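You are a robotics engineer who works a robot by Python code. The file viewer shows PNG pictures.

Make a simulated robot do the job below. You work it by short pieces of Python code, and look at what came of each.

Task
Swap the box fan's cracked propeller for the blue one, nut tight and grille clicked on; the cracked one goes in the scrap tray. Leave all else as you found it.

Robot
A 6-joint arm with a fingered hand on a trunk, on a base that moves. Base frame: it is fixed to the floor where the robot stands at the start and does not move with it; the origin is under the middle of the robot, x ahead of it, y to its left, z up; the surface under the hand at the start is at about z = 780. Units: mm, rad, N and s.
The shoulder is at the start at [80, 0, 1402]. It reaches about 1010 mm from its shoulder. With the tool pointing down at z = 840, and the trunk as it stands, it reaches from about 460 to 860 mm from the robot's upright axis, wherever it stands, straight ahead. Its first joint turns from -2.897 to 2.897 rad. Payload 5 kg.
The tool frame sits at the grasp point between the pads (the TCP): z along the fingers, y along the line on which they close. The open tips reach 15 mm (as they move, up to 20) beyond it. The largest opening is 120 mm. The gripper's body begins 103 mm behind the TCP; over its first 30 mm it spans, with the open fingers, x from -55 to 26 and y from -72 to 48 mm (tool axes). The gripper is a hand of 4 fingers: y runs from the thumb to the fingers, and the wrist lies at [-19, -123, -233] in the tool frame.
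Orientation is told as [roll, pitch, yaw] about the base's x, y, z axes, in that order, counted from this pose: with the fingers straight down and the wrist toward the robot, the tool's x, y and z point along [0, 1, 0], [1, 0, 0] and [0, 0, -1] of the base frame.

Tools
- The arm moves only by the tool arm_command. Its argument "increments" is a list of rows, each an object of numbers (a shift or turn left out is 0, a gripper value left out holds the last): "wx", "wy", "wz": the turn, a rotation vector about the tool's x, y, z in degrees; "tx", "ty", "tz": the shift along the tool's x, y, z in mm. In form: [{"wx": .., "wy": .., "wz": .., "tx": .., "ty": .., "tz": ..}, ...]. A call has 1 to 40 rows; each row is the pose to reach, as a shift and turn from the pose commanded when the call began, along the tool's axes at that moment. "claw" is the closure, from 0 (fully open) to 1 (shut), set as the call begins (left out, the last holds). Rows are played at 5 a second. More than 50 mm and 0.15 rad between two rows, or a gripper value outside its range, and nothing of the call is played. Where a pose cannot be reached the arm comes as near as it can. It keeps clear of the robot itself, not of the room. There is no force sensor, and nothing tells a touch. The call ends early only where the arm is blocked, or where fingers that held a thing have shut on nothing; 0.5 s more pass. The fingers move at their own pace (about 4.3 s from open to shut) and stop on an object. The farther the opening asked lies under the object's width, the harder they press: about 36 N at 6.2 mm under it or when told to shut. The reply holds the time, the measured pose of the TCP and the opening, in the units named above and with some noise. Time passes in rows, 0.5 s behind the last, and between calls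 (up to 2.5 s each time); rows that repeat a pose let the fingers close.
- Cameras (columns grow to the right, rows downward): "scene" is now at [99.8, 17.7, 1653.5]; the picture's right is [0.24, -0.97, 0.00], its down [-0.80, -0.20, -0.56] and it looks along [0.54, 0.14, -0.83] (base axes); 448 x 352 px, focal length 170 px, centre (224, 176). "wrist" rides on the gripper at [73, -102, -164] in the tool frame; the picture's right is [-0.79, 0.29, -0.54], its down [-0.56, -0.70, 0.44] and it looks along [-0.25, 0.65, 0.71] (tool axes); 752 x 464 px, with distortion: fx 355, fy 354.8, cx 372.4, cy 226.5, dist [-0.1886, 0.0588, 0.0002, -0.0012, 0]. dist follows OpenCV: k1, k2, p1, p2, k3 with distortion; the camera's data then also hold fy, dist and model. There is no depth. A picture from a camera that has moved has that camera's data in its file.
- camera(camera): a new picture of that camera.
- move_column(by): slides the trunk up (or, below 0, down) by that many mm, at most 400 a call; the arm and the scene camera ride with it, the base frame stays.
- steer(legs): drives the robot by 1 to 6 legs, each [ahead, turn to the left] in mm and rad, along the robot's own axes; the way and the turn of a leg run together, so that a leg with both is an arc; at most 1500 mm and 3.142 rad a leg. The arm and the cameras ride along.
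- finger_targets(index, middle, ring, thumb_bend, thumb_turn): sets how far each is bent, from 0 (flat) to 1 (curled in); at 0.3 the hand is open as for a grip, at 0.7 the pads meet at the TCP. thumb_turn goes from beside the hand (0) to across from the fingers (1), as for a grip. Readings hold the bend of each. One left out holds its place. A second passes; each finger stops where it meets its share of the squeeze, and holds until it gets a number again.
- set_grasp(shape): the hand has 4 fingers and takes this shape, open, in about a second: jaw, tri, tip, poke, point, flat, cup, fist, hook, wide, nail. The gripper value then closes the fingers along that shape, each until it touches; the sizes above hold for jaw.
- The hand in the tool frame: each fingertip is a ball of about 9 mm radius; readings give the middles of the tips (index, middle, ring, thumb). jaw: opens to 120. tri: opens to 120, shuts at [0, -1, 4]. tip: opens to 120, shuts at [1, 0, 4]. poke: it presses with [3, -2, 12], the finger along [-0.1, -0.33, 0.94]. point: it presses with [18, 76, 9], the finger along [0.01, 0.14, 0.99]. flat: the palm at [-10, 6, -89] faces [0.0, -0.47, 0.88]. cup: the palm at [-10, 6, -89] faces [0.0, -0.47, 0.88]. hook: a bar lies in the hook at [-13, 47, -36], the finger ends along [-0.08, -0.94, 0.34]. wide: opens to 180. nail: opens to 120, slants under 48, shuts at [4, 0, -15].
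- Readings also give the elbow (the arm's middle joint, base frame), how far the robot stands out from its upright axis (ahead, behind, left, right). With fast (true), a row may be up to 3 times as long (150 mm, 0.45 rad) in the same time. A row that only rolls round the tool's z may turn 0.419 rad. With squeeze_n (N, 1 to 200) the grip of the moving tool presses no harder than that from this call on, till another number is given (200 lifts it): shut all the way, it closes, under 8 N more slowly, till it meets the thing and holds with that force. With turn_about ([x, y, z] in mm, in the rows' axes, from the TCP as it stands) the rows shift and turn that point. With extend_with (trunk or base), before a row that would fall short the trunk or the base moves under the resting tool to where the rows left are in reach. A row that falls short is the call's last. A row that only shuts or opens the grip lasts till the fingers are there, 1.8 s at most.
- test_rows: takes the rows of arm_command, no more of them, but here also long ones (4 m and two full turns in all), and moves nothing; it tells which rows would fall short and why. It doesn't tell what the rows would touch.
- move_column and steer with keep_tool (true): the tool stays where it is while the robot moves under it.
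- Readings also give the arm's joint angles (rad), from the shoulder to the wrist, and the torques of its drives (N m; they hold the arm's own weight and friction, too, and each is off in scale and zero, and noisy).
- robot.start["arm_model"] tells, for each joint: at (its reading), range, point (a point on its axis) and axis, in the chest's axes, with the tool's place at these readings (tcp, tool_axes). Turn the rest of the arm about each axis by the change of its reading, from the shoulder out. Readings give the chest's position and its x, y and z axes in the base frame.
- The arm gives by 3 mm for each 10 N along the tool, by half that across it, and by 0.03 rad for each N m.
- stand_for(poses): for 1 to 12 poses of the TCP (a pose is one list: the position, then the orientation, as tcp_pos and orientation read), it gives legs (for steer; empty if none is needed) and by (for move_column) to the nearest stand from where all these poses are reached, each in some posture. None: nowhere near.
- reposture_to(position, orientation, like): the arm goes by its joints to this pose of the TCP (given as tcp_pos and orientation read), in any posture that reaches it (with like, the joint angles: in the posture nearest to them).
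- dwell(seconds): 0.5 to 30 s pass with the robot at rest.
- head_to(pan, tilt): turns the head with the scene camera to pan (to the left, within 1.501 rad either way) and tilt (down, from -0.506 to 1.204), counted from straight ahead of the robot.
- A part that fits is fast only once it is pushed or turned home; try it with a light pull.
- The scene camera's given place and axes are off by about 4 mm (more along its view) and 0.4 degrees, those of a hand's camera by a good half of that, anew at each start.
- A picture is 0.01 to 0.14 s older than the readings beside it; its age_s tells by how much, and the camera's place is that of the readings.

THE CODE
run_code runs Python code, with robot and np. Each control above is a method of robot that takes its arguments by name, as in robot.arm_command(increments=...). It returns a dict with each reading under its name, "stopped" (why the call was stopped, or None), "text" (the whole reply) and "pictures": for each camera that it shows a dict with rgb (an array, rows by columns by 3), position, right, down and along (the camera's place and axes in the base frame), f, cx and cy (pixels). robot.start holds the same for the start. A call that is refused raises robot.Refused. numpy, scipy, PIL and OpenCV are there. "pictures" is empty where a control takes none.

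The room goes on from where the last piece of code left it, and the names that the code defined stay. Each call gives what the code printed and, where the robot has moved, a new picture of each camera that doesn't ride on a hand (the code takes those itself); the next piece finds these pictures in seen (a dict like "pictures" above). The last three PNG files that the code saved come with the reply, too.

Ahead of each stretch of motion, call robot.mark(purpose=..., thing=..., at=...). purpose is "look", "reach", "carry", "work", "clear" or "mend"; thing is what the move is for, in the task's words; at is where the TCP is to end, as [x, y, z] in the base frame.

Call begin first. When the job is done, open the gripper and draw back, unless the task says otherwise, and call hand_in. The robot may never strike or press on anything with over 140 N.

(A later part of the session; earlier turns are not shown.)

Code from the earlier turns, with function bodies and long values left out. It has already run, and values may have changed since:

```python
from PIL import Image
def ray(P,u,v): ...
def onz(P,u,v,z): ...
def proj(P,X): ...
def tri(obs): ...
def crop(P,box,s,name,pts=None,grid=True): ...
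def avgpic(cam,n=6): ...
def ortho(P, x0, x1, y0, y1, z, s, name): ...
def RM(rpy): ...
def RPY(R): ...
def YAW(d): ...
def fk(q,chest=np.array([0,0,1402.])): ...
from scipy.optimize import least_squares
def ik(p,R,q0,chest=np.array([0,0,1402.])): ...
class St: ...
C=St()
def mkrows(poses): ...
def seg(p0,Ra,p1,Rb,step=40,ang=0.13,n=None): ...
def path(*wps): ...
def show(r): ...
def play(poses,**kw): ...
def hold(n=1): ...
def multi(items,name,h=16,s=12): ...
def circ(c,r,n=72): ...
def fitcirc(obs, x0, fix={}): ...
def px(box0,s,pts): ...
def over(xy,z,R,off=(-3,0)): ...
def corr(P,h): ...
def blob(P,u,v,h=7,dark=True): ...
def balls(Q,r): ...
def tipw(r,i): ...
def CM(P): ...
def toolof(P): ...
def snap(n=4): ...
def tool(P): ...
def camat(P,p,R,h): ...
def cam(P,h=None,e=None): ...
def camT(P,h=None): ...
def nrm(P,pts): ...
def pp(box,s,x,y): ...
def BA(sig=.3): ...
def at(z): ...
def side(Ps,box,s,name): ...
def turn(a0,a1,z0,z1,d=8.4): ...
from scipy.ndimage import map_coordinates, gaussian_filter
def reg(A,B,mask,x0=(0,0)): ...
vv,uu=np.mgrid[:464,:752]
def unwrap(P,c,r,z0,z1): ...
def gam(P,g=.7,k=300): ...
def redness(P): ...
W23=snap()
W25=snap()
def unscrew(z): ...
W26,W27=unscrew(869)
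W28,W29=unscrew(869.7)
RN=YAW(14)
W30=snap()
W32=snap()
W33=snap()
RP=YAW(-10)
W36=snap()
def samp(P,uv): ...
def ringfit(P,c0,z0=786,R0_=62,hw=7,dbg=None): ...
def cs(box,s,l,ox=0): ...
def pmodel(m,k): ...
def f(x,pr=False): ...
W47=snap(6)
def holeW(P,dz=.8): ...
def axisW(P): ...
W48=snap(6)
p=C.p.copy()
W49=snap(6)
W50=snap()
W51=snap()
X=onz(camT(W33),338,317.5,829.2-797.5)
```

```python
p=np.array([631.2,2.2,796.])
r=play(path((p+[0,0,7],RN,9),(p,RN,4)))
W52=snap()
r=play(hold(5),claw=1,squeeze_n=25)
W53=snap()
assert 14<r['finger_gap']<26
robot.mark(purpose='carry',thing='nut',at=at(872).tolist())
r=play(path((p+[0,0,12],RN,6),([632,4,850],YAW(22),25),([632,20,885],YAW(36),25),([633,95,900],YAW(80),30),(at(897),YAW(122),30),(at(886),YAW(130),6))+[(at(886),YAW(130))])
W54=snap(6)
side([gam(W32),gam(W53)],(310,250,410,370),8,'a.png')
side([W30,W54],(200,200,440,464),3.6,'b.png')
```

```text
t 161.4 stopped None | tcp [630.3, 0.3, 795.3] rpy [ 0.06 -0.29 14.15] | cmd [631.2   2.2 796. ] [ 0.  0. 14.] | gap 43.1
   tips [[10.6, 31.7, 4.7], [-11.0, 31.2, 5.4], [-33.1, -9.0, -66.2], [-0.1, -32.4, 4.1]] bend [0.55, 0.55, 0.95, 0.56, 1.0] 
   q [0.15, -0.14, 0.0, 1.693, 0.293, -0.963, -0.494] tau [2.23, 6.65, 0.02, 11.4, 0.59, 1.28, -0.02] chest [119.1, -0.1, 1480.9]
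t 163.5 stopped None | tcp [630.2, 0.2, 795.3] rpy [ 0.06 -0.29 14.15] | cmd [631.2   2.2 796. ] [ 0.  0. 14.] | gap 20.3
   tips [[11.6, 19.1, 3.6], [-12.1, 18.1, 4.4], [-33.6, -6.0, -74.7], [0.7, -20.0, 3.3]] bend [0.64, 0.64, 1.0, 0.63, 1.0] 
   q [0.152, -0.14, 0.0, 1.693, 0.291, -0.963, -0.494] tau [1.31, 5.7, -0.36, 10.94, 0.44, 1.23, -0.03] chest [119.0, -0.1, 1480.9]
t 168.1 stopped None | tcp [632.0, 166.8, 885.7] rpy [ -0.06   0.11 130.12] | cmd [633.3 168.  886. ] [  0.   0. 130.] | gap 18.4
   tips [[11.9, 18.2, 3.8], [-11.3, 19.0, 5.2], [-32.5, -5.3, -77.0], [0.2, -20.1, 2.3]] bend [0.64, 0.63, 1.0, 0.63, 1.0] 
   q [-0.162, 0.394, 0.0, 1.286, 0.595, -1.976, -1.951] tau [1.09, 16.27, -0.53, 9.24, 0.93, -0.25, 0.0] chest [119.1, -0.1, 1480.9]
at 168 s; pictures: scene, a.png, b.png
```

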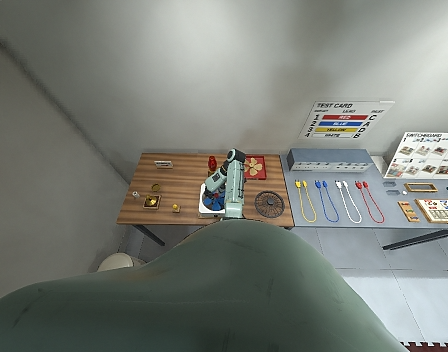

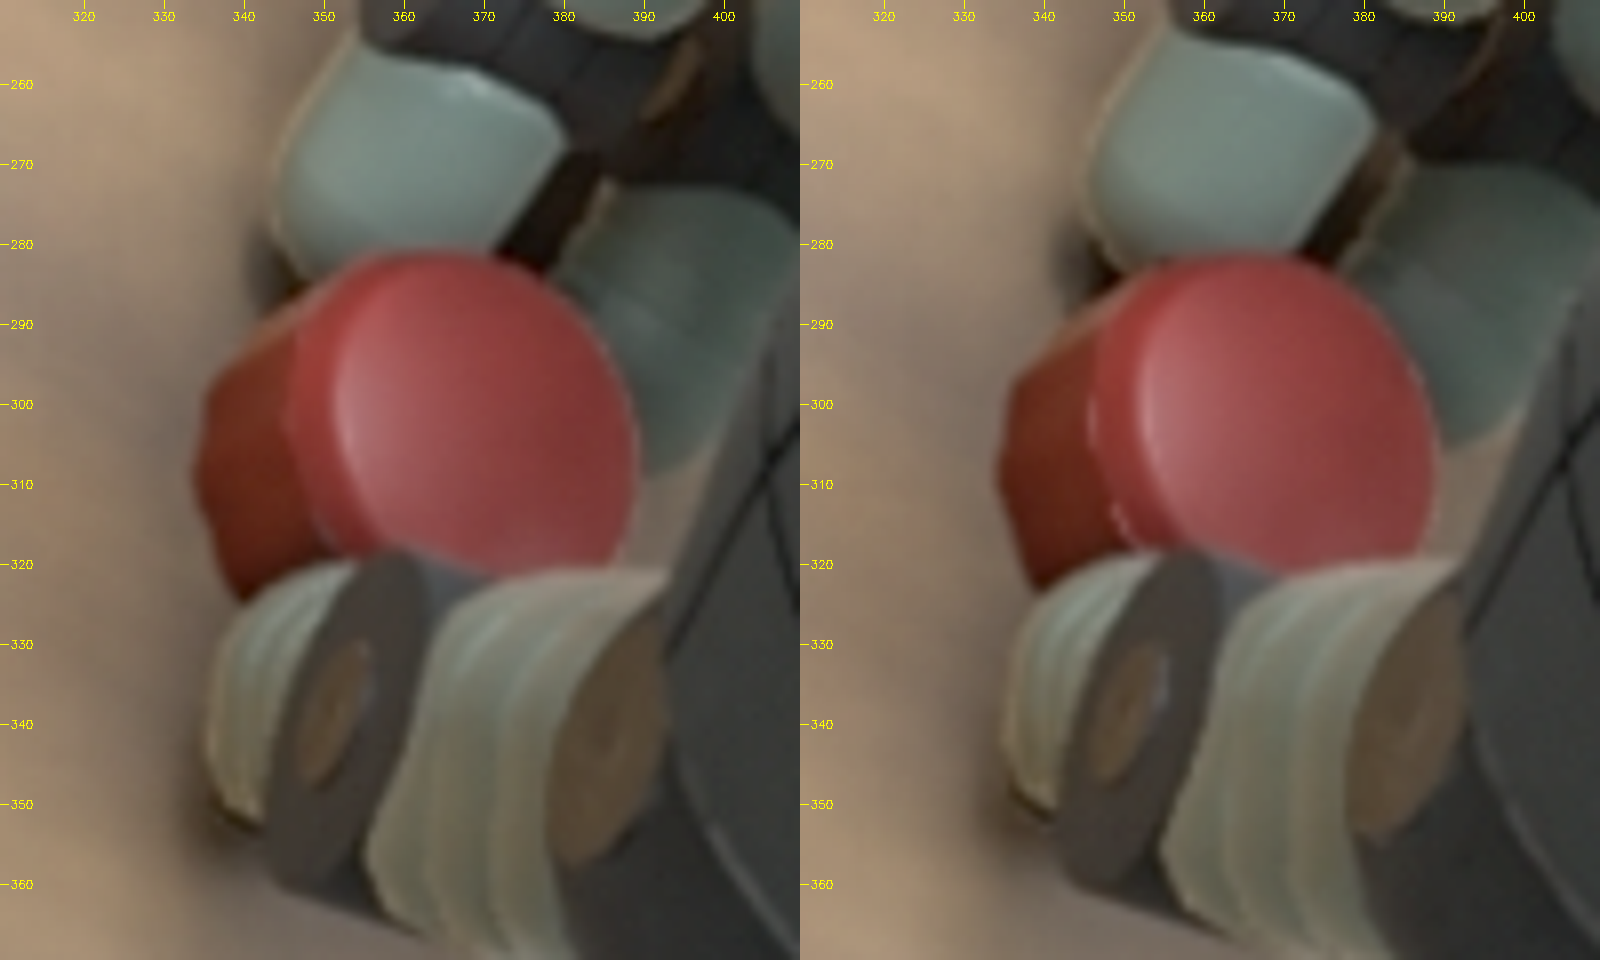

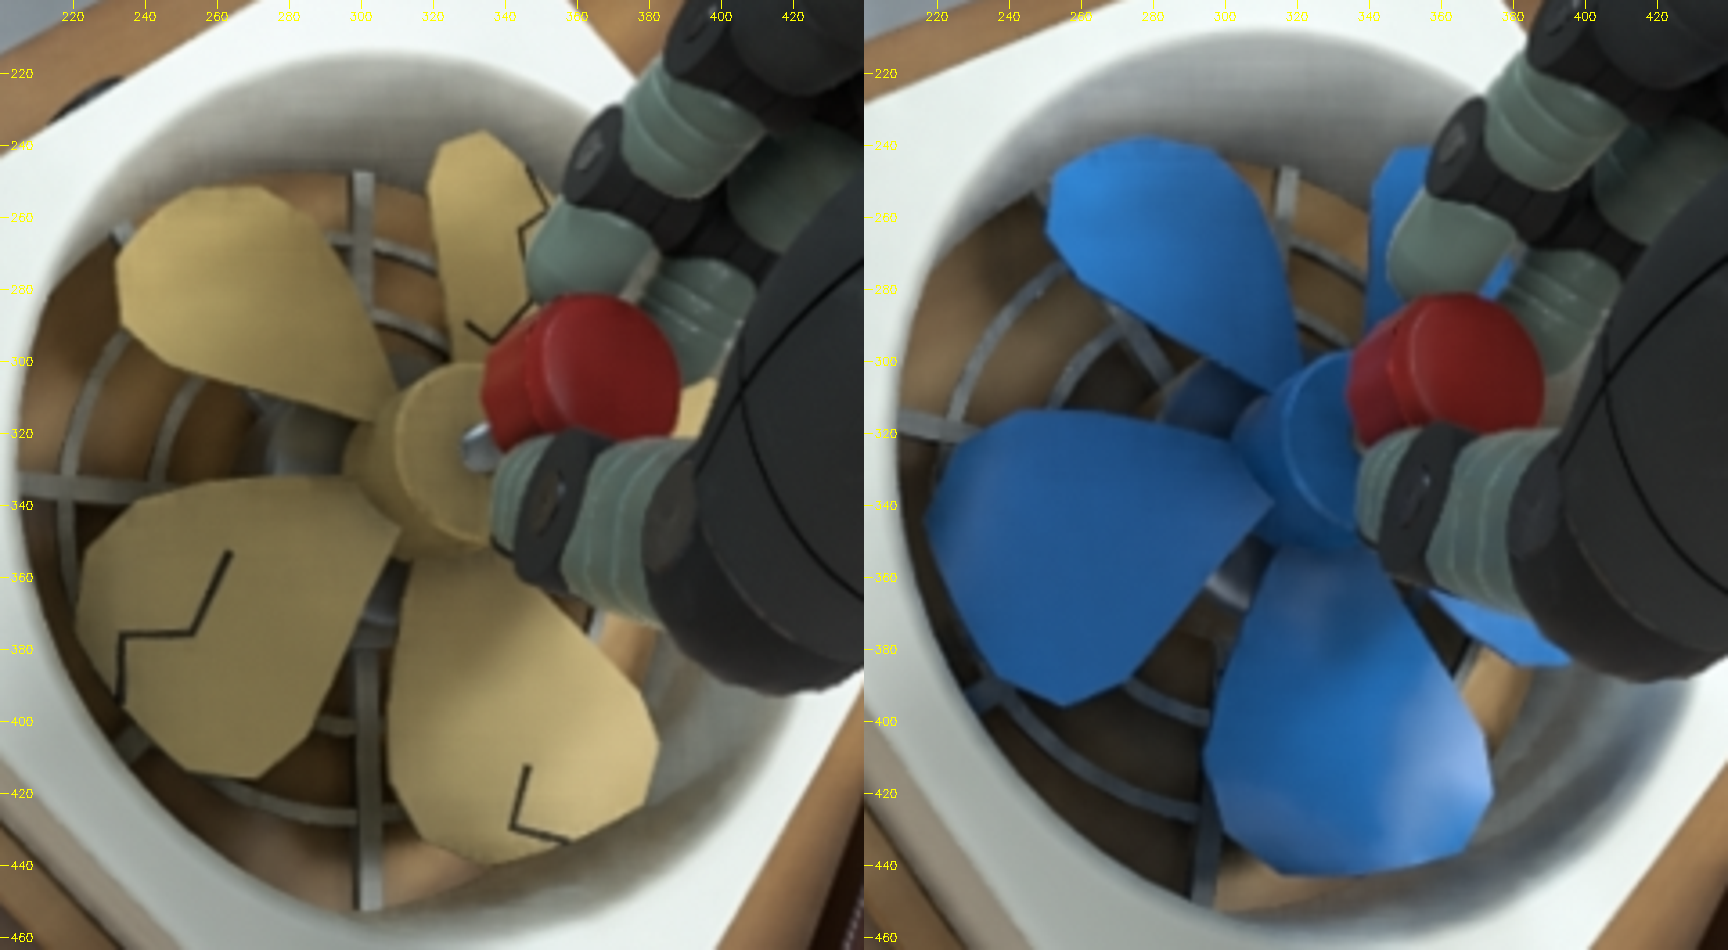

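```python
def hubfit(P,c0=(633,168),z=850,R=16.3):
    Q=cam(P);c=np.array(c0,float);d=Q['position'][:2]-c;a0=np.arctan2(d[1],d[0]);out=[]
    for a in a0+np.radians(np.arange(-75,5,4)):
        rr=R+np.arange(-3,3.01,.05);X=np.c_[c[0]+rr*np.cos(a),c[1]+rr*np.sin(a),rr*0+z]
        s=gaussian_filter(samp(P,proj(Q,X)).sum(1),6);i=np.argmax(s-gaussian_filter(s,25,mode='nearest'));out.append(X[i])
    out=np.array(out);s=least_squares(lambda x:np.hypot(*(out[:,:2]-x).T)-R,c,loss='soft_l1',f_scale=.15)
    p,Rm=P['T'];return s.x,Rm.T@(np.r_[s.x,z]-p),np.median(np.abs(s.fun)).round(2)
for n,P in dict(W23=W23,W25=W25,W27=W27,W29=W29,W30=W30,W54=W54).items(): print(n,hubfit(P),P['T'][0])
mnut=((uu-366)/26)**2+((vv-300)/16)**2<1
print(reg(redness(W30),redness(W54),mnut))
ims=[]
for P in (W30,W54):
    Q=cam(P);Q['rgb']=gam(P)['rgb'];crop(Q,(295,270,395,370),8,'/tmp/t.bmp',circ(np.r_[hubfit(P)[0],850],16.3));ims.append(np.array(Image.open('/tmp/t.bmp')))
Image.fromarray(np.hstack(ims)).save('a.png')
```

```text
W23 (array([633.05, 167.64]), array([ 0.71, -1.52, 17.81]), np.float64(0.06)) [632.71 169.23 867.81]
W25 (array([633.8 , 167.66]), array([ 0.46, -0.58, 18.51]), np.float64(0.06)) [633.81 168.32 868.51]
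W27 (array([633.57, 168.7 ]), array([ 1.39,  0.04, 20.49]), np.float64(0.06)) [634.65 169.55 870.49]
W29 (array([633.37, 168.39]), array([ 0.18, -1.17, 22.93]), np.float64(0.07)) [632.82 169.35 872.94]
W30 (array([633.07, 168.24]), array([ 0.21, -1.58, 44.66]), np.float64(0.07)) [632.45 169.65 894.66]
W54 (array([632.82, 167.54]), array([-0.44, -1.11, 36.12]), np.float64(0.06)) [631.73 168.16 886.11]
(array([-0.03, -0.35,  1.  ]), np.float64(7.917550514388318))
at 168 s; pictures: a.png
```

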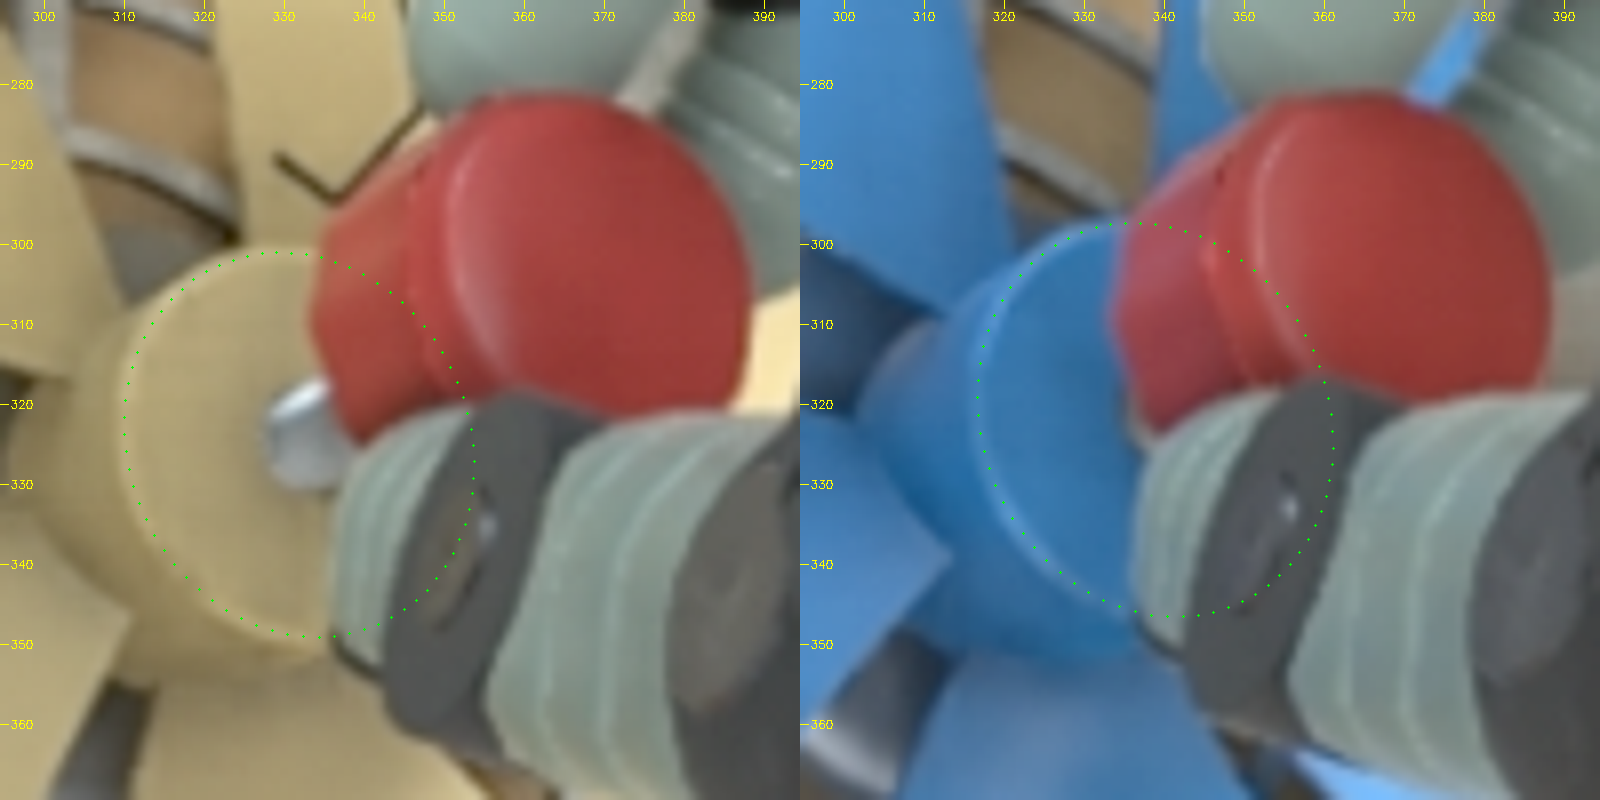

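```python
AX=np.array([633.9,168.6])
r=play(path((at(878),YAW(130),4),(at(867.5),YAW(130),2.1)))
W55=snap(6)
print(hubfit(W55),reg(redness(W54),redness(W55),mnut))
side([gam(W27),gam(W55)],(310,250,410,370),8,'a.png')
print(robot.test_rows(increments=mkrows([(at(865),YAW(a)) for a in np.linspace(138,-85,12)]))['text'])
```

```text
t 170.1 stopped None | tcp [633.4, 167.1, 870.6] rpy [ -0.23   0.11 129.95] | cmd [633.9 168.6 867.5] [  0.   0. 130.] | gap 18.8
   tips [[11.9, 18.2, 3.8], [-10.9, 18.5, 5.2], [-32.5, -5.3, -77.0], [0.5, -20.7, 4.2]] bend [0.65, 0.64, 1.0, 0.63, 1.0] 
   q [-0.162, 0.4, 0.0, 1.23, 0.585, -1.93, -1.983] tau [1.31, 13.06, -0.17, 6.6, 0.17, -0.26, -0.11] chest [118.9, -0.4, 1481.1]
(array([633.57, 168.39]), array([ 0.43,  0.06, 21.02]), np.float64(0.04)) (array([0.34, 0.62, 0.99]), np.float64(6.619654661107578))
would fall short: row 11, 12 (row 11: joint 5 at its end (1 is at the shoulder); short by 2.0 mm and 2.548 rad; another posture of the arm reaches the last pose; with extend_with the robot looks for a place from which the rows are in reach)
fingertips at the last pose, as now bent (base frame): [[647.0, 150.0, 861.0], [624.0, 148.0, 860.0], [600.0, 169.0, 942.0], [632.0, 188.0, 861.0]]
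at 170 s; pictures: scene, a.png
```

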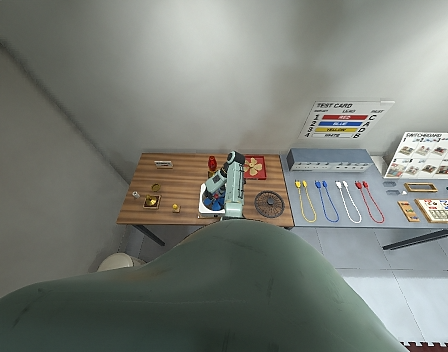

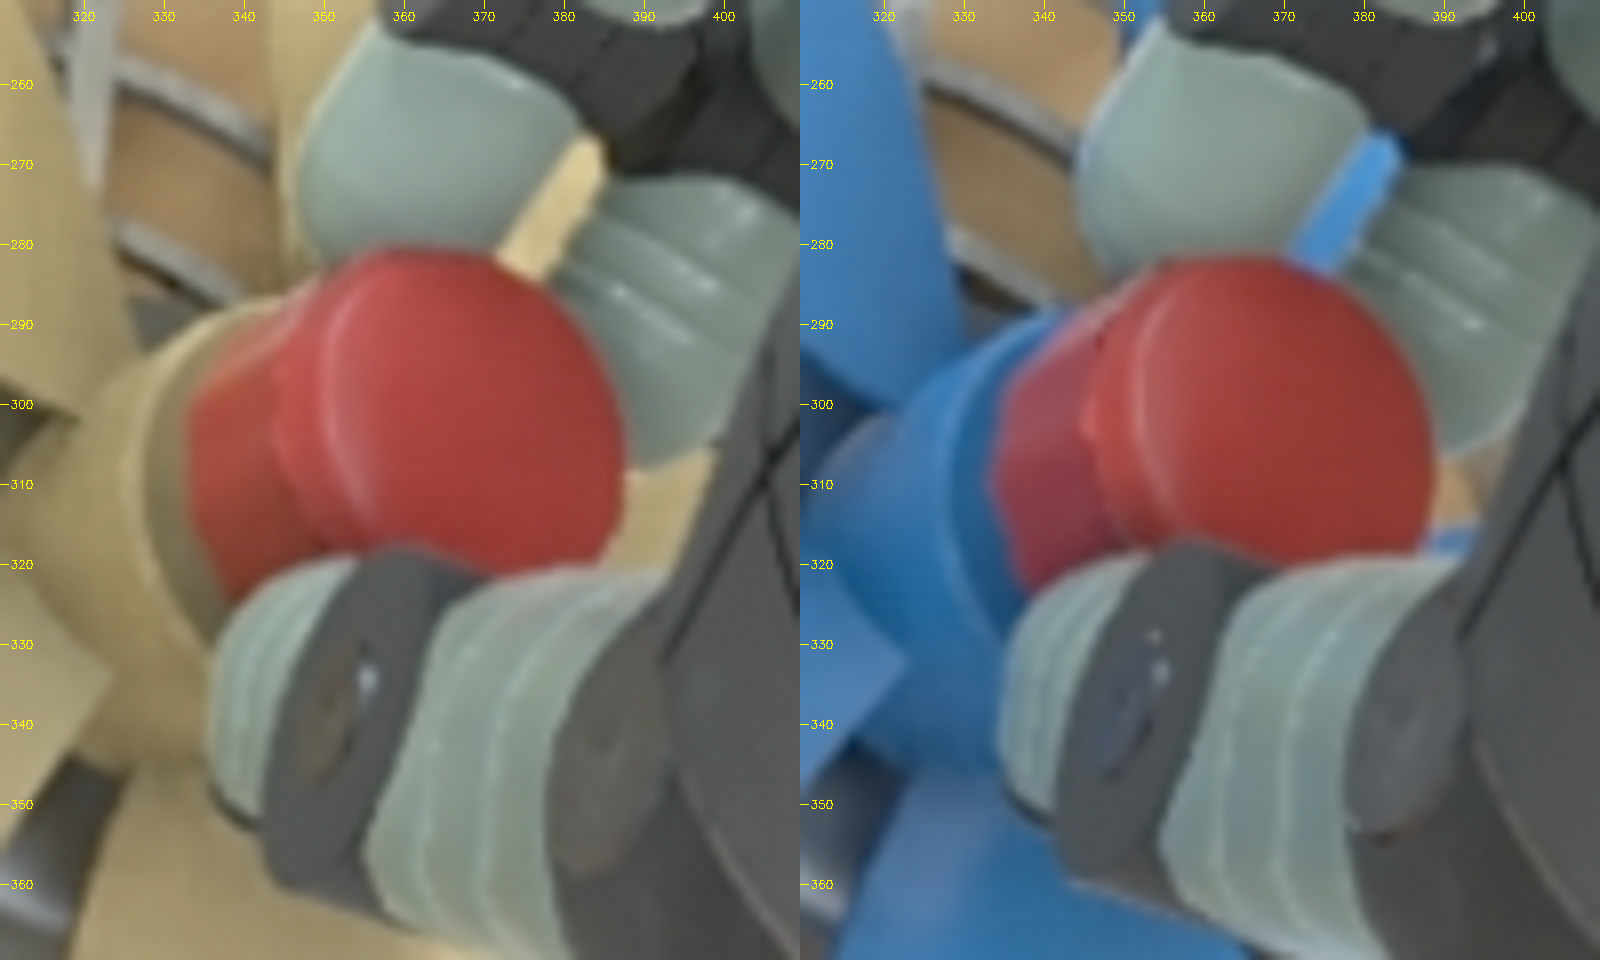

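```python
for a0,a1 in ((138,-85),(135,-80),(132,-76)):
    print(a0,a1,robot.test_rows(increments=[dict(wz=float(130-a),tz=0.) for a in np.linspace(a0,a1,28)])['text'])
```

```text
138 -85 every row is in reach
fingertips at the last pose, as now bent (base frame): [[647.0, 150.0, 864.0], [624.0, 148.0, 863.0], [600.0, 169.0, 945.0], [632.0, 188.0, 864.0]]
135 -80 every row is in reach
fingertips at the last pose, as now bent (base frame): [[648.0, 152.0, 864.0], [626.0, 148.0, 863.0], [600.0, 166.0, 945.0], [631.0, 188.0, 864.0]]
132 -76 every row is in reach
fingertips at the last pose, as now bent (base frame): [[649.0, 153.0, 864.0], [627.0, 147.0, 863.0], [600.0, 164.0, 945.0], [629.0, 188.0, 864.0]]
at 170 s; pictures: scene
```

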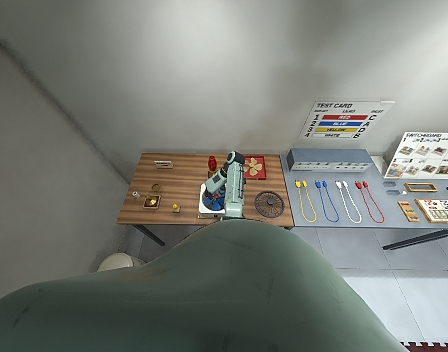

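```python
robot.mark(purpose='work',thing='nut',at=at(865).tolist())
r=play(turn(130,-80,867.5,867.3))
E=[snap()]
r=play([(at(868.8),YAW(-80))]*3+turn(-80,135,868.8,869.5,d=14.4),claw=0.64)
B_=[snap()]
side([gam(W55),gam(E[0]),gam(B_[0])],(310,250,410,370),6,'a.png')
```

```text
t 175.5 stopped None | tcp [633.1, 167.9, 869.9] rpy [  0.23   0.11 -79.81] | cmd [633.9 168.6 867.3] [  0.   0. -80.] | gap 18.7
   tips [[12.1, 17.5, 4.0], [-10.9, 18.5, 5.2], [-32.5, -5.3, -77.0], [0.5, -20.7, 4.2]] bend [0.65, 0.64, 1.0, 0.63, 1.0] 
   q [-0.627, 0.264, 0.0, 1.433, -0.618, -1.936, 1.864] tau [3.41, 11.96, 0.13, 6.99, -1.15, -0.11, 0.06] chest [118.4, 0.5, 1481.4]
t 179.6 stopped None | tcp [633.2, 167.7, 869.9] rpy [ -0.17  -0.29 135.39] | cmd [633.9 168.6 869.5] [  0.   0. 135.] | gap 43.8
   tips [[11.3, 31.1, 5.8], [-11.0, 31.3, 4.9], [-33.3, -8.2, -65.5], [-0.1, -32.5, 3.7]] bend [0.56, 0.55, 0.95, 0.56, 1.0] 
   q [-0.175, 0.422, 0.0, 1.192, 0.564, -1.963, -2.065] tau [1.62, 15.89, -0.5, 10.38, 0.77, -0.51, -0.13] chest [119.5, -0.4, 1481.3]
at 180 s; pictures: scene, a.png
```

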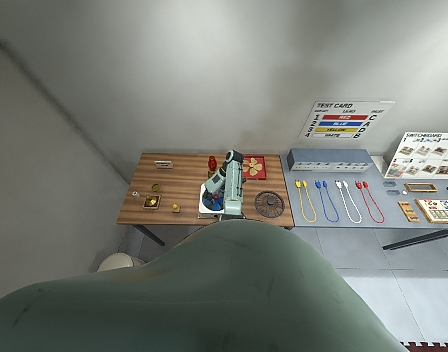

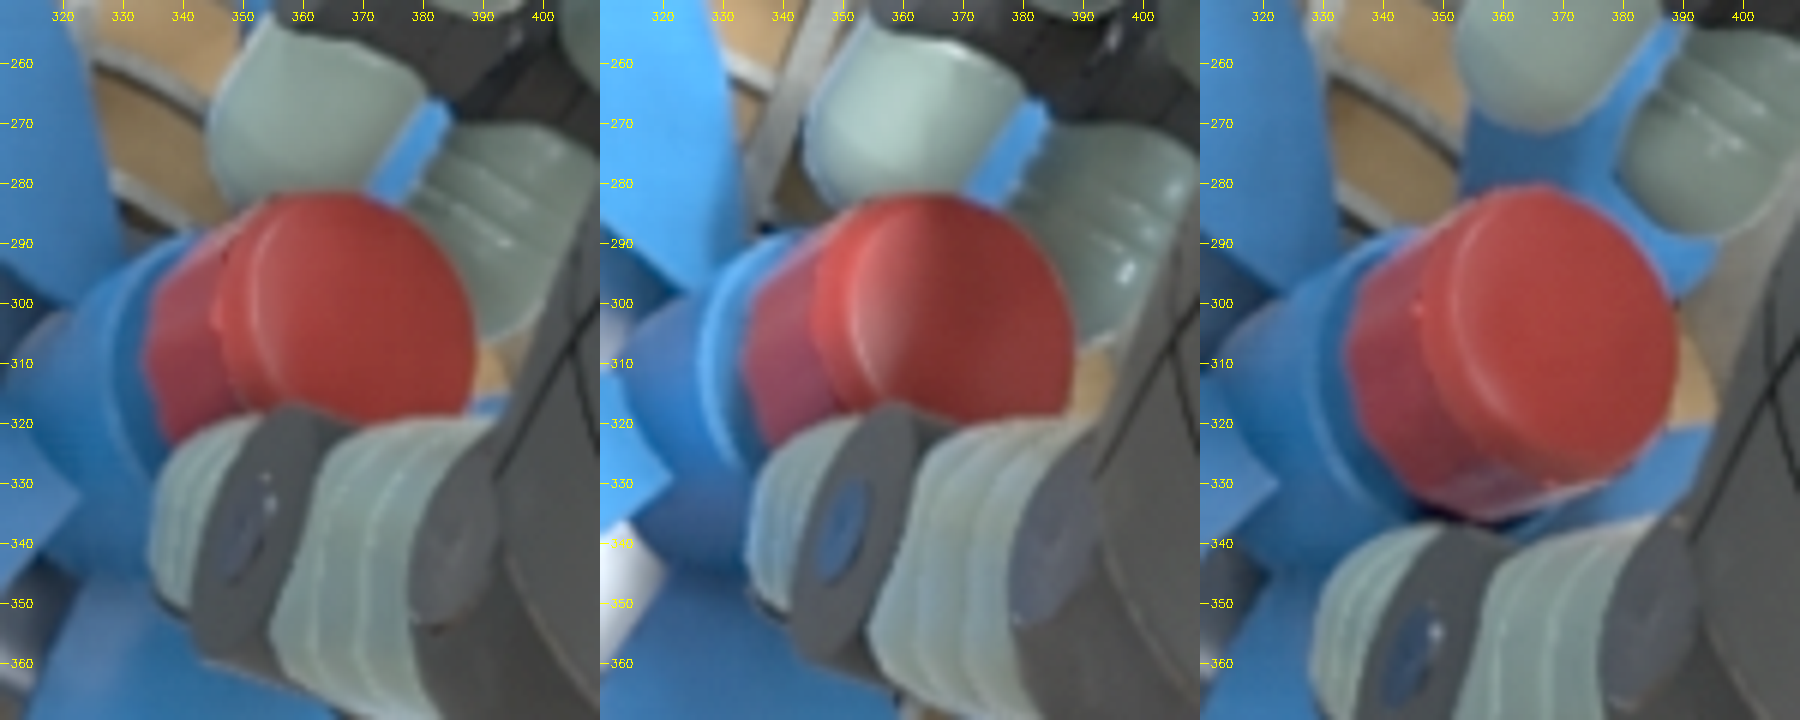

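```python
mtop2=(((uu-366)/24)**2+((vv-300)/17)**2<1)&(uu>349)&(uu<360)
mhub2=(uu>322)&(uu<332)&(vv>298)&(vv<324)
def rel(P):
    return (reg(B_[0],P,mtop2)[0]-reg(B_[0],P,mhub2)[0])[:2]
def screw(z):
    play(hold(4)+turn(135,-80,z-1,z-1.8),claw=1)
    E.append(snap())
def rewind(z,a0=-80):
    play([(at(z-.4),YAW(a0))]*3+turn(a0,135,z-.4,z,d=14.4),claw=0.64)
    B_.append(snap());print('rel',rel(B_[-1]))
screw(869.5);rewind(868.8)
if rel(B_[-1])[0]<-.3:
    screw(868.8);rewind(868.1)
side([gam(P) for P in B_],(310,250,410,370),6,'a.png')
```

```text
t 187.3 stopped None | tcp [633.8, 166.2, 869.0] rpy [  0.34   0.17 -80.16] | cmd [633.9 168.6 867.7] [  0.   0. -80.] | gap 20.1
   tips [[11.2, 17.0, 4.9], [-11.1, 17.9, 4.1], [-33.3, -4.7, -78.0], [-0.6, -20.6, 2.9]] bend [0.65, 0.65, 1.0, 0.62, 1.0] 
   q [-0.627, 0.265, 0.0, 1.428, -0.618, -1.934, 1.873] tau [1.29, 10.07, -0.41, 8.77, -0.83, -1.23, -0.3] chest [119.6, -0.6, 1481.3]
t 192.6 stopped None | tcp [633.7, 166.4, 868.5] rpy [ -0.23  -0.06 135.16] | cmd [633.9 168.6 868.8] [  0.   0. 135.] | gap 44.3
   tips [[11.1, 31.6, 5.0], [-11.1, 30.5, 4.2], [-32.9, -8.6, -65.7], [0.6, -32.7, 2.8]] bend [0.55, 0.56, 0.95, 0.55, 1.0] 
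   q [-0.173, 0.421, 0.0, 1.192, 0.564, -1.96, -2.065] tau [0.65, 17.29, -0.3, 8.21, 0.75, -0.69, -0.13] chest [119.6, -0.5, 1481.3]
rel [-0.35 -0.08]
t 200.3 stopped None | tcp [634.2, 166.6, 868.2] rpy [  0.23  -0.46 -80.04] | cmd [633.9 168.6 867. ] [  0.   0. -80.] | gap 17.6
   tips [[12.4, 16.2, 4.8], [-10.8, 17.1, 4.3], [-32.7, -5.1, -77.5], [1.2, -21.4, 2.8]] bend [0.64, 0.65, 1.0, 0.62, 1.0] 
   q [-0.63, 0.267, 0.0, 1.421, -0.625, -1.934, 1.873] tau [0.98, 10.06, 0.33, 8.14, -0.89, -0.93, -0.28] chest [119.4, -0.5, 1481.3]
t 205.6 stopped None | tcp [633.9, 166.8, 868.0] rpy [ -0.29  -0.11 135.22] | cmd [633.9 168.6 868.1] [  0.   0. 135.] | gap 43.6
   tips [[11.8, 29.3, 4.9], [-11.1, 31.3, 4.9], [-33.3, -8.1, -65.8], [0.0, -31.8, 3.1]] bend [0.56, 0.55, 0.95, 0.55, 1.0] 
   q [-0.173, 0.422, 0.0, 1.189, 0.564, -1.958, -2.066] tau [0.9, 17.85, 0.45, 9.1, 0.79, -0.49, 0.07] chest [119.6, -0.5, 1481.3]
rel [-0.96  0.05]
at 206 s; pictures: scene, a.png
```

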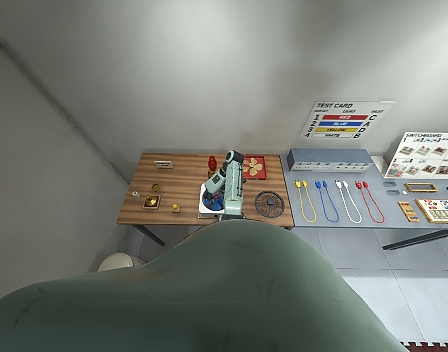

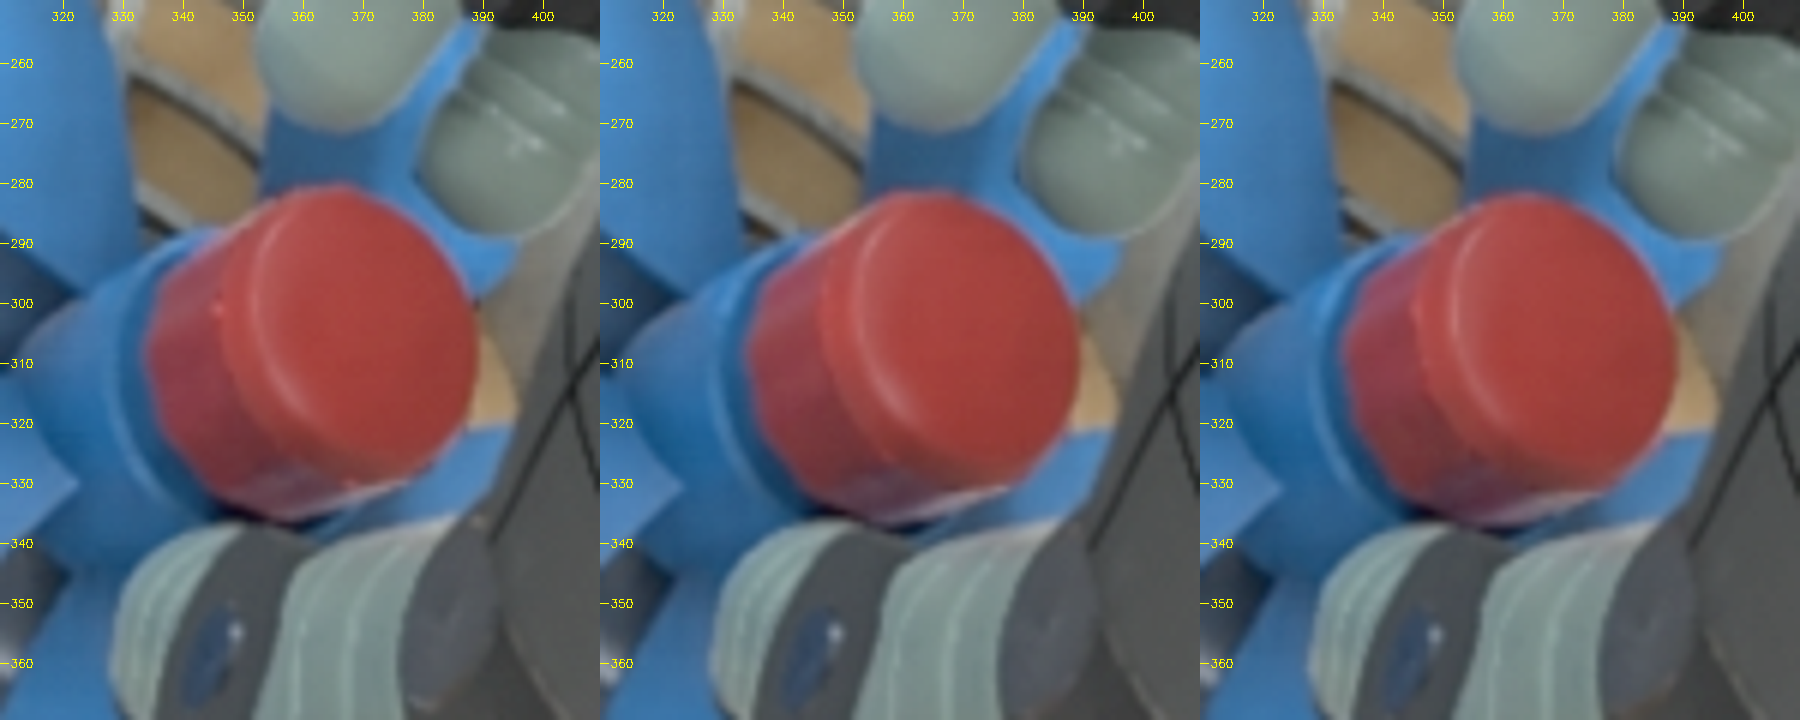

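```python
def screw(z):
    play(hold(2)+turn(135,-80,z-.3,z-1.1),claw=1)
    E.append(snap())
def rewind(z,a0=-80):
    play(hold(2)+turn(a0,135,z-.4,z,d=14.4),claw=0.64)
    B_.append(snap());print('rel',rel(B_[-1]))
for z in (868.1,867.4,866.7):
    screw(z)
    assert not C.last['stopped']
    rewind(z-.7)
side([gam(P) for P in B_[-3:]],(310,250,410,370),6,'a.png')
side([gam(P) for P in E[-3:]],(310,250,410,370),6,'b.png')
```

```text
t 212.9 stopped None | tcp [632.8, 167.8, 866.9] rpy [  0.06  -0.17 -79.76] | cmd [633.9 168.6 867. ] [  0.   0. -80.] | gap 22.1
   tips [[11.0, 18.5, 3.5], [-11.3, 18.0, 4.5], [-32.2, -4.6, -77.4], [0.3, -21.9, 2.7]] bend [0.64, 0.64, 1.0, 0.62, 1.0] 
   q [-0.628, 0.265, 0.0, 1.421, -0.621, -1.934, 1.868] tau [1.92, 13.8, -0.15, 8.6, -1.31, -0.2, -0.11] chest [119.6, -0.6, 1481.3]
t 217.9 stopped None | tcp [632.6, 167.6, 866.8] rpy [ -0.4   -0.06 135.45] | cmd [633.9 168.6 867.4] [  0.   0. 135.] | gap 44.4
   tips [[11.6, 29.9, 4.6], [-11.1, 31.5, 4.2], [-33.0, -7.6, -65.4], [0.2, -32.9, 2.3]] bend [0.56, 0.55, 0.95, 0.55, 1.0] 
   q [-0.173, 0.421, 0.0, 1.19, 0.564, -1.958, -2.07] tau [1.57, 16.57, -0.24, 8.99, 0.75, -0.6, -0.02] chest [120.0, -0.2, 1481.3]
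rel [-1.24  1.13]
t 225.2 stopped None | tcp [633.5, 168.4, 867.5] rpy [  0.    -0.23 -79.93] | cmd [633.9 168.6 866.3] [  0.   0. -80.] | gap 21.3
   tips [[12.5, 18.1, 4.5], [-11.7, 18.0, 4.8], [-32.6, -5.4, -78.1], [0.6, -22.0, 2.9]] bend [0.64, 0.64, 1.0, 0.62, 1.0] 
   q [-0.628, 0.267, 0.0, 1.419, -0.62, -1.932, 1.873] tau [1.11, 11.77, -0.04, 7.81, -1.2, -1.24, -0.27] chest [119.9, -0.6, 1481.3]
t 230.5 stopped None | tcp [632.1, 167.9, 867.0] rpy [ -0.23   0.   135.1 ] | cmd [633.9 168.6 866.7] [  0.   0. 135.] | gap 43.4
   tips [[11.4, 30.0, 5.2], [-12.1, 31.5, 5.9], [-33.1, -7.9, -66.1], [0.1, -32.1, 3.0]] bend [0.56, 0.56, 0.95, 0.55, 1.0] 
   q [-0.175, 0.421, 0.0, 1.187, 0.562, -1.953, -2.065] tau [1.37, 17.69, -0.25, 8.04, 1.08, -0.41, 0.01] chest [118.0, -0.7, 1481.6]
rel [-2.13  1.15]
t 237.5 stopped None | tcp [633.6, 166.3, 865.9] rpy [  0.23  -0.4  -79.76] | cmd [633.9 168.6 865.6] [  0.   0. -80.] | gap 19.9
   tips [[11.4, 18.2, 5.0], [-11.6, 16.7, 3.8], [-33.6, -5.4, -77.8], [1.6, -21.0, 3.5]] bend [0.64, 0.65, 1.0, 0.62, 1.0] 
   q [-0.63, 0.262, 0.0, 1.421, -0.621, -1.927, 1.873] tau [2.12, 15.46, -0.72, 9.28, -1.38, -0.2, -0.09] chest [119.7, -0.0, 1481.8]
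t 242.5 stopped None | tcp [633.7, 166.9, 866.2] rpy [ -0.17  -0.06 135.1 ] | cmd [633.9 168.6 866. ] [  0.   0. 135.] | gap 44.2
   tips [[11.8, 29.9, 5.5], [-11.4, 30.3, 5.3], [-33.7, -8.2, -66.3], [-0.1, -32.2, 3.7]] bend [0.56, 0.56, 0.95, 0.54, 1.0] 
   q [-0.173, 0.422, 0.0, 1.183, 0.562, -1.953, -2.065] tau [1.55, 17.51, -0.18, 9.95, 0.65, -0.59, 0.02] chest [120.1, 0.2, 1481.7]
rel [-2.28  1.53]
at 242 s; pictures: scene, a.png, b.png
```

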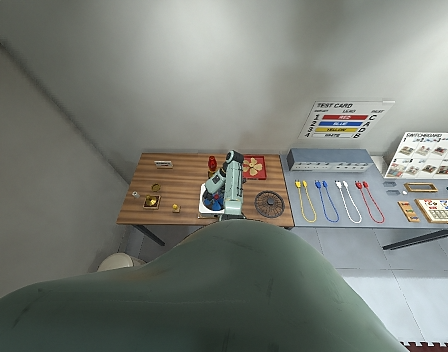

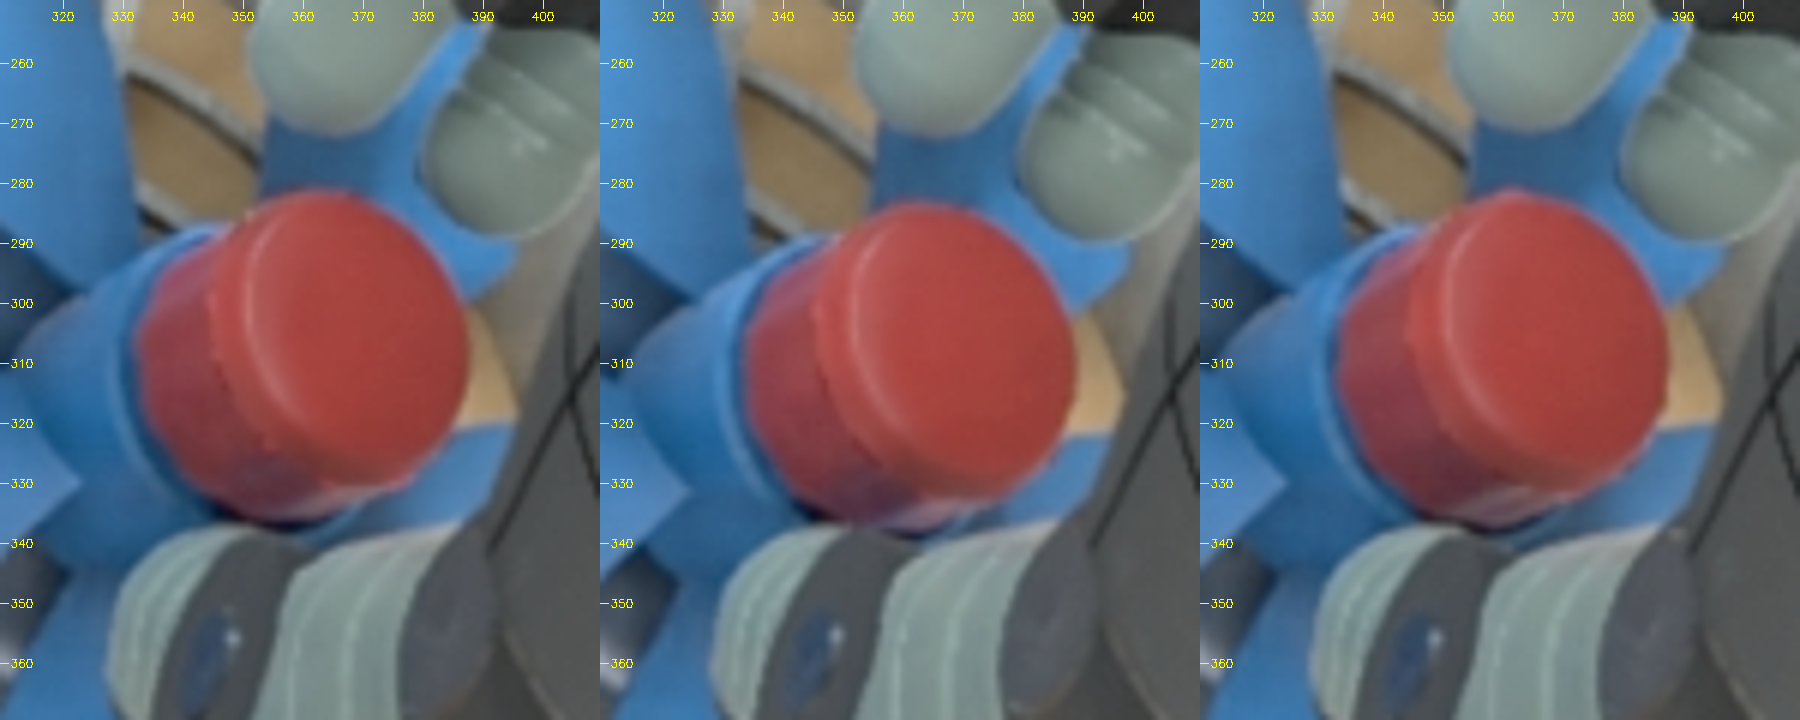

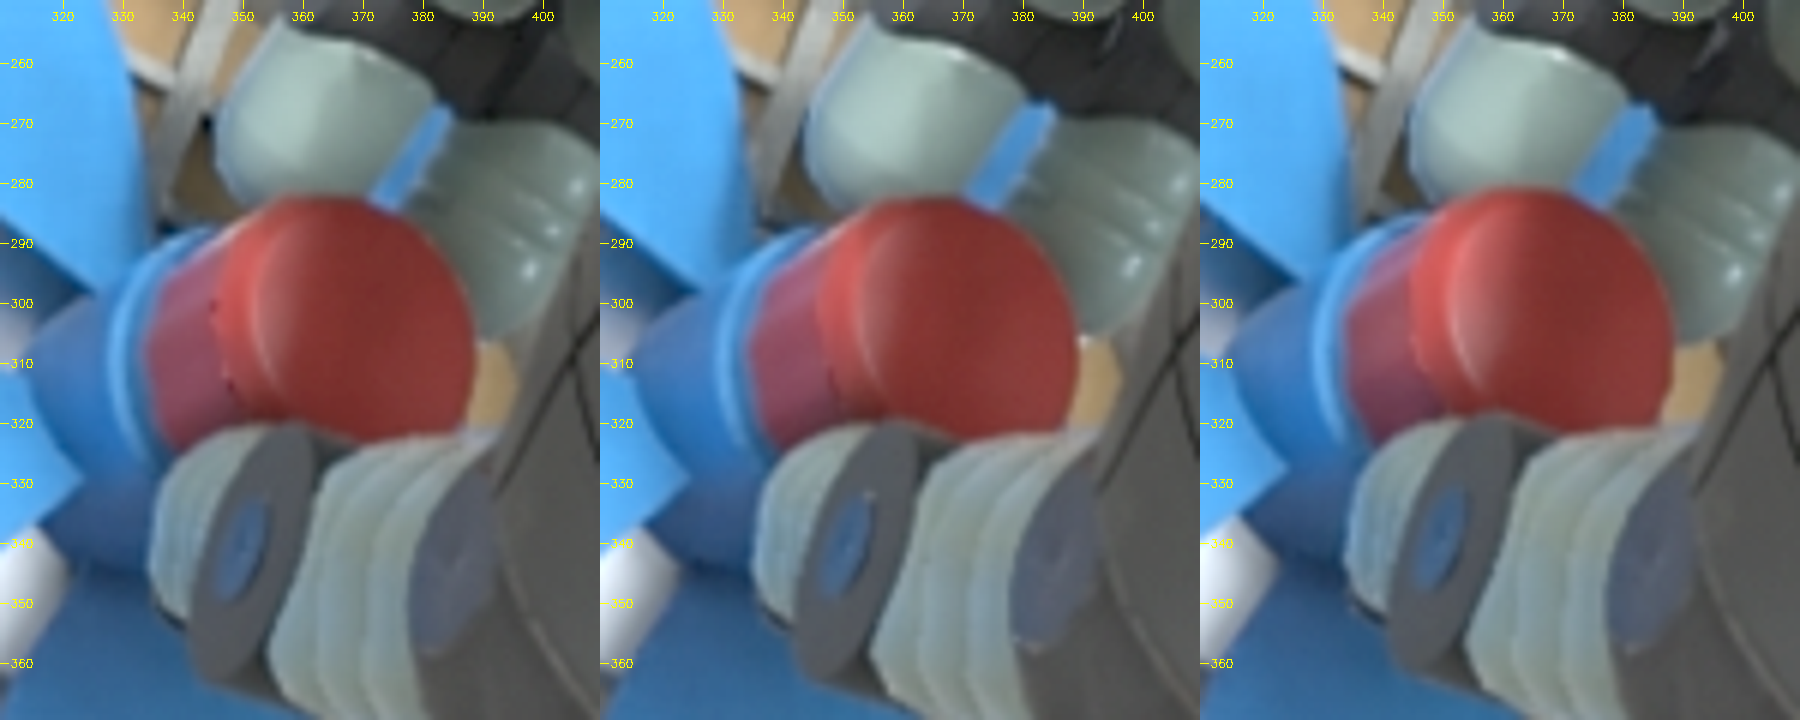

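```python
r=play(hold(2)+turn(135,10,865.8,865.3),claw=1,squeeze_n=30)
F=[snap()]
r=play(turn(10,-35,865.3,865.1,d=6.5))
F.append(snap())
side([gam(P) for P in [B_[-1]]+F],(310,250,410,370),6,'a.png')
side([redness(P) for P in [B_[-1]]+F],(325,274,361,334),12,'b.png')
side(F,(170,170,470,464),2.8,'c.png')
```

```text
t 247.6 stopped None | tcp [634.2, 167.1, 865.9] rpy [ 0.11 -0.4  10.03] | cmd [633.9 168.6 865.3] [ 0.  0. 10.] | gap 17.8
   tips [[10.6, 15.8, 4.5], [-10.1, 16.7, 3.5], [-32.7, -5.0, -78.6], [-0.1, -22.1, 3.0]] bend [0.65, 0.65, 1.0, 0.61, 1.0] 
   q [-0.38, -0.098, 0.0, 1.855, -0.136, -1.121, 0.223] tau [0.81, 6.63, -0.98, 12.28, -0.43, 1.04, -0.14] chest [119.9, -0.4, 1481.7]
t 249.5 stopped None | tcp [634.4, 169.3, 866.5] rpy [  0.34  -0.34 -34.61] | cmd [633.9 168.6 865.1] [  0.   0. -35.] | gap 17.9
   tips [[10.6, 15.8, 4.5], [-12.8, 19.0, 5.2], [-32.7, -5.0, -78.6], [-2.6, -20.8, 2.5]] bend [0.65, 0.64, 1.0, 0.61, 1.0] 
   q [-0.606, 0.026, 0.0, 1.724, -0.604, -1.496, 1.178] tau [2.82, 6.5, 0.04, 10.25, -1.53, -0.76, -0.12] chest [120.0, 0.1, 1481.7]
at 249 s; pictures: scene, a.png, b.png, c.png
```

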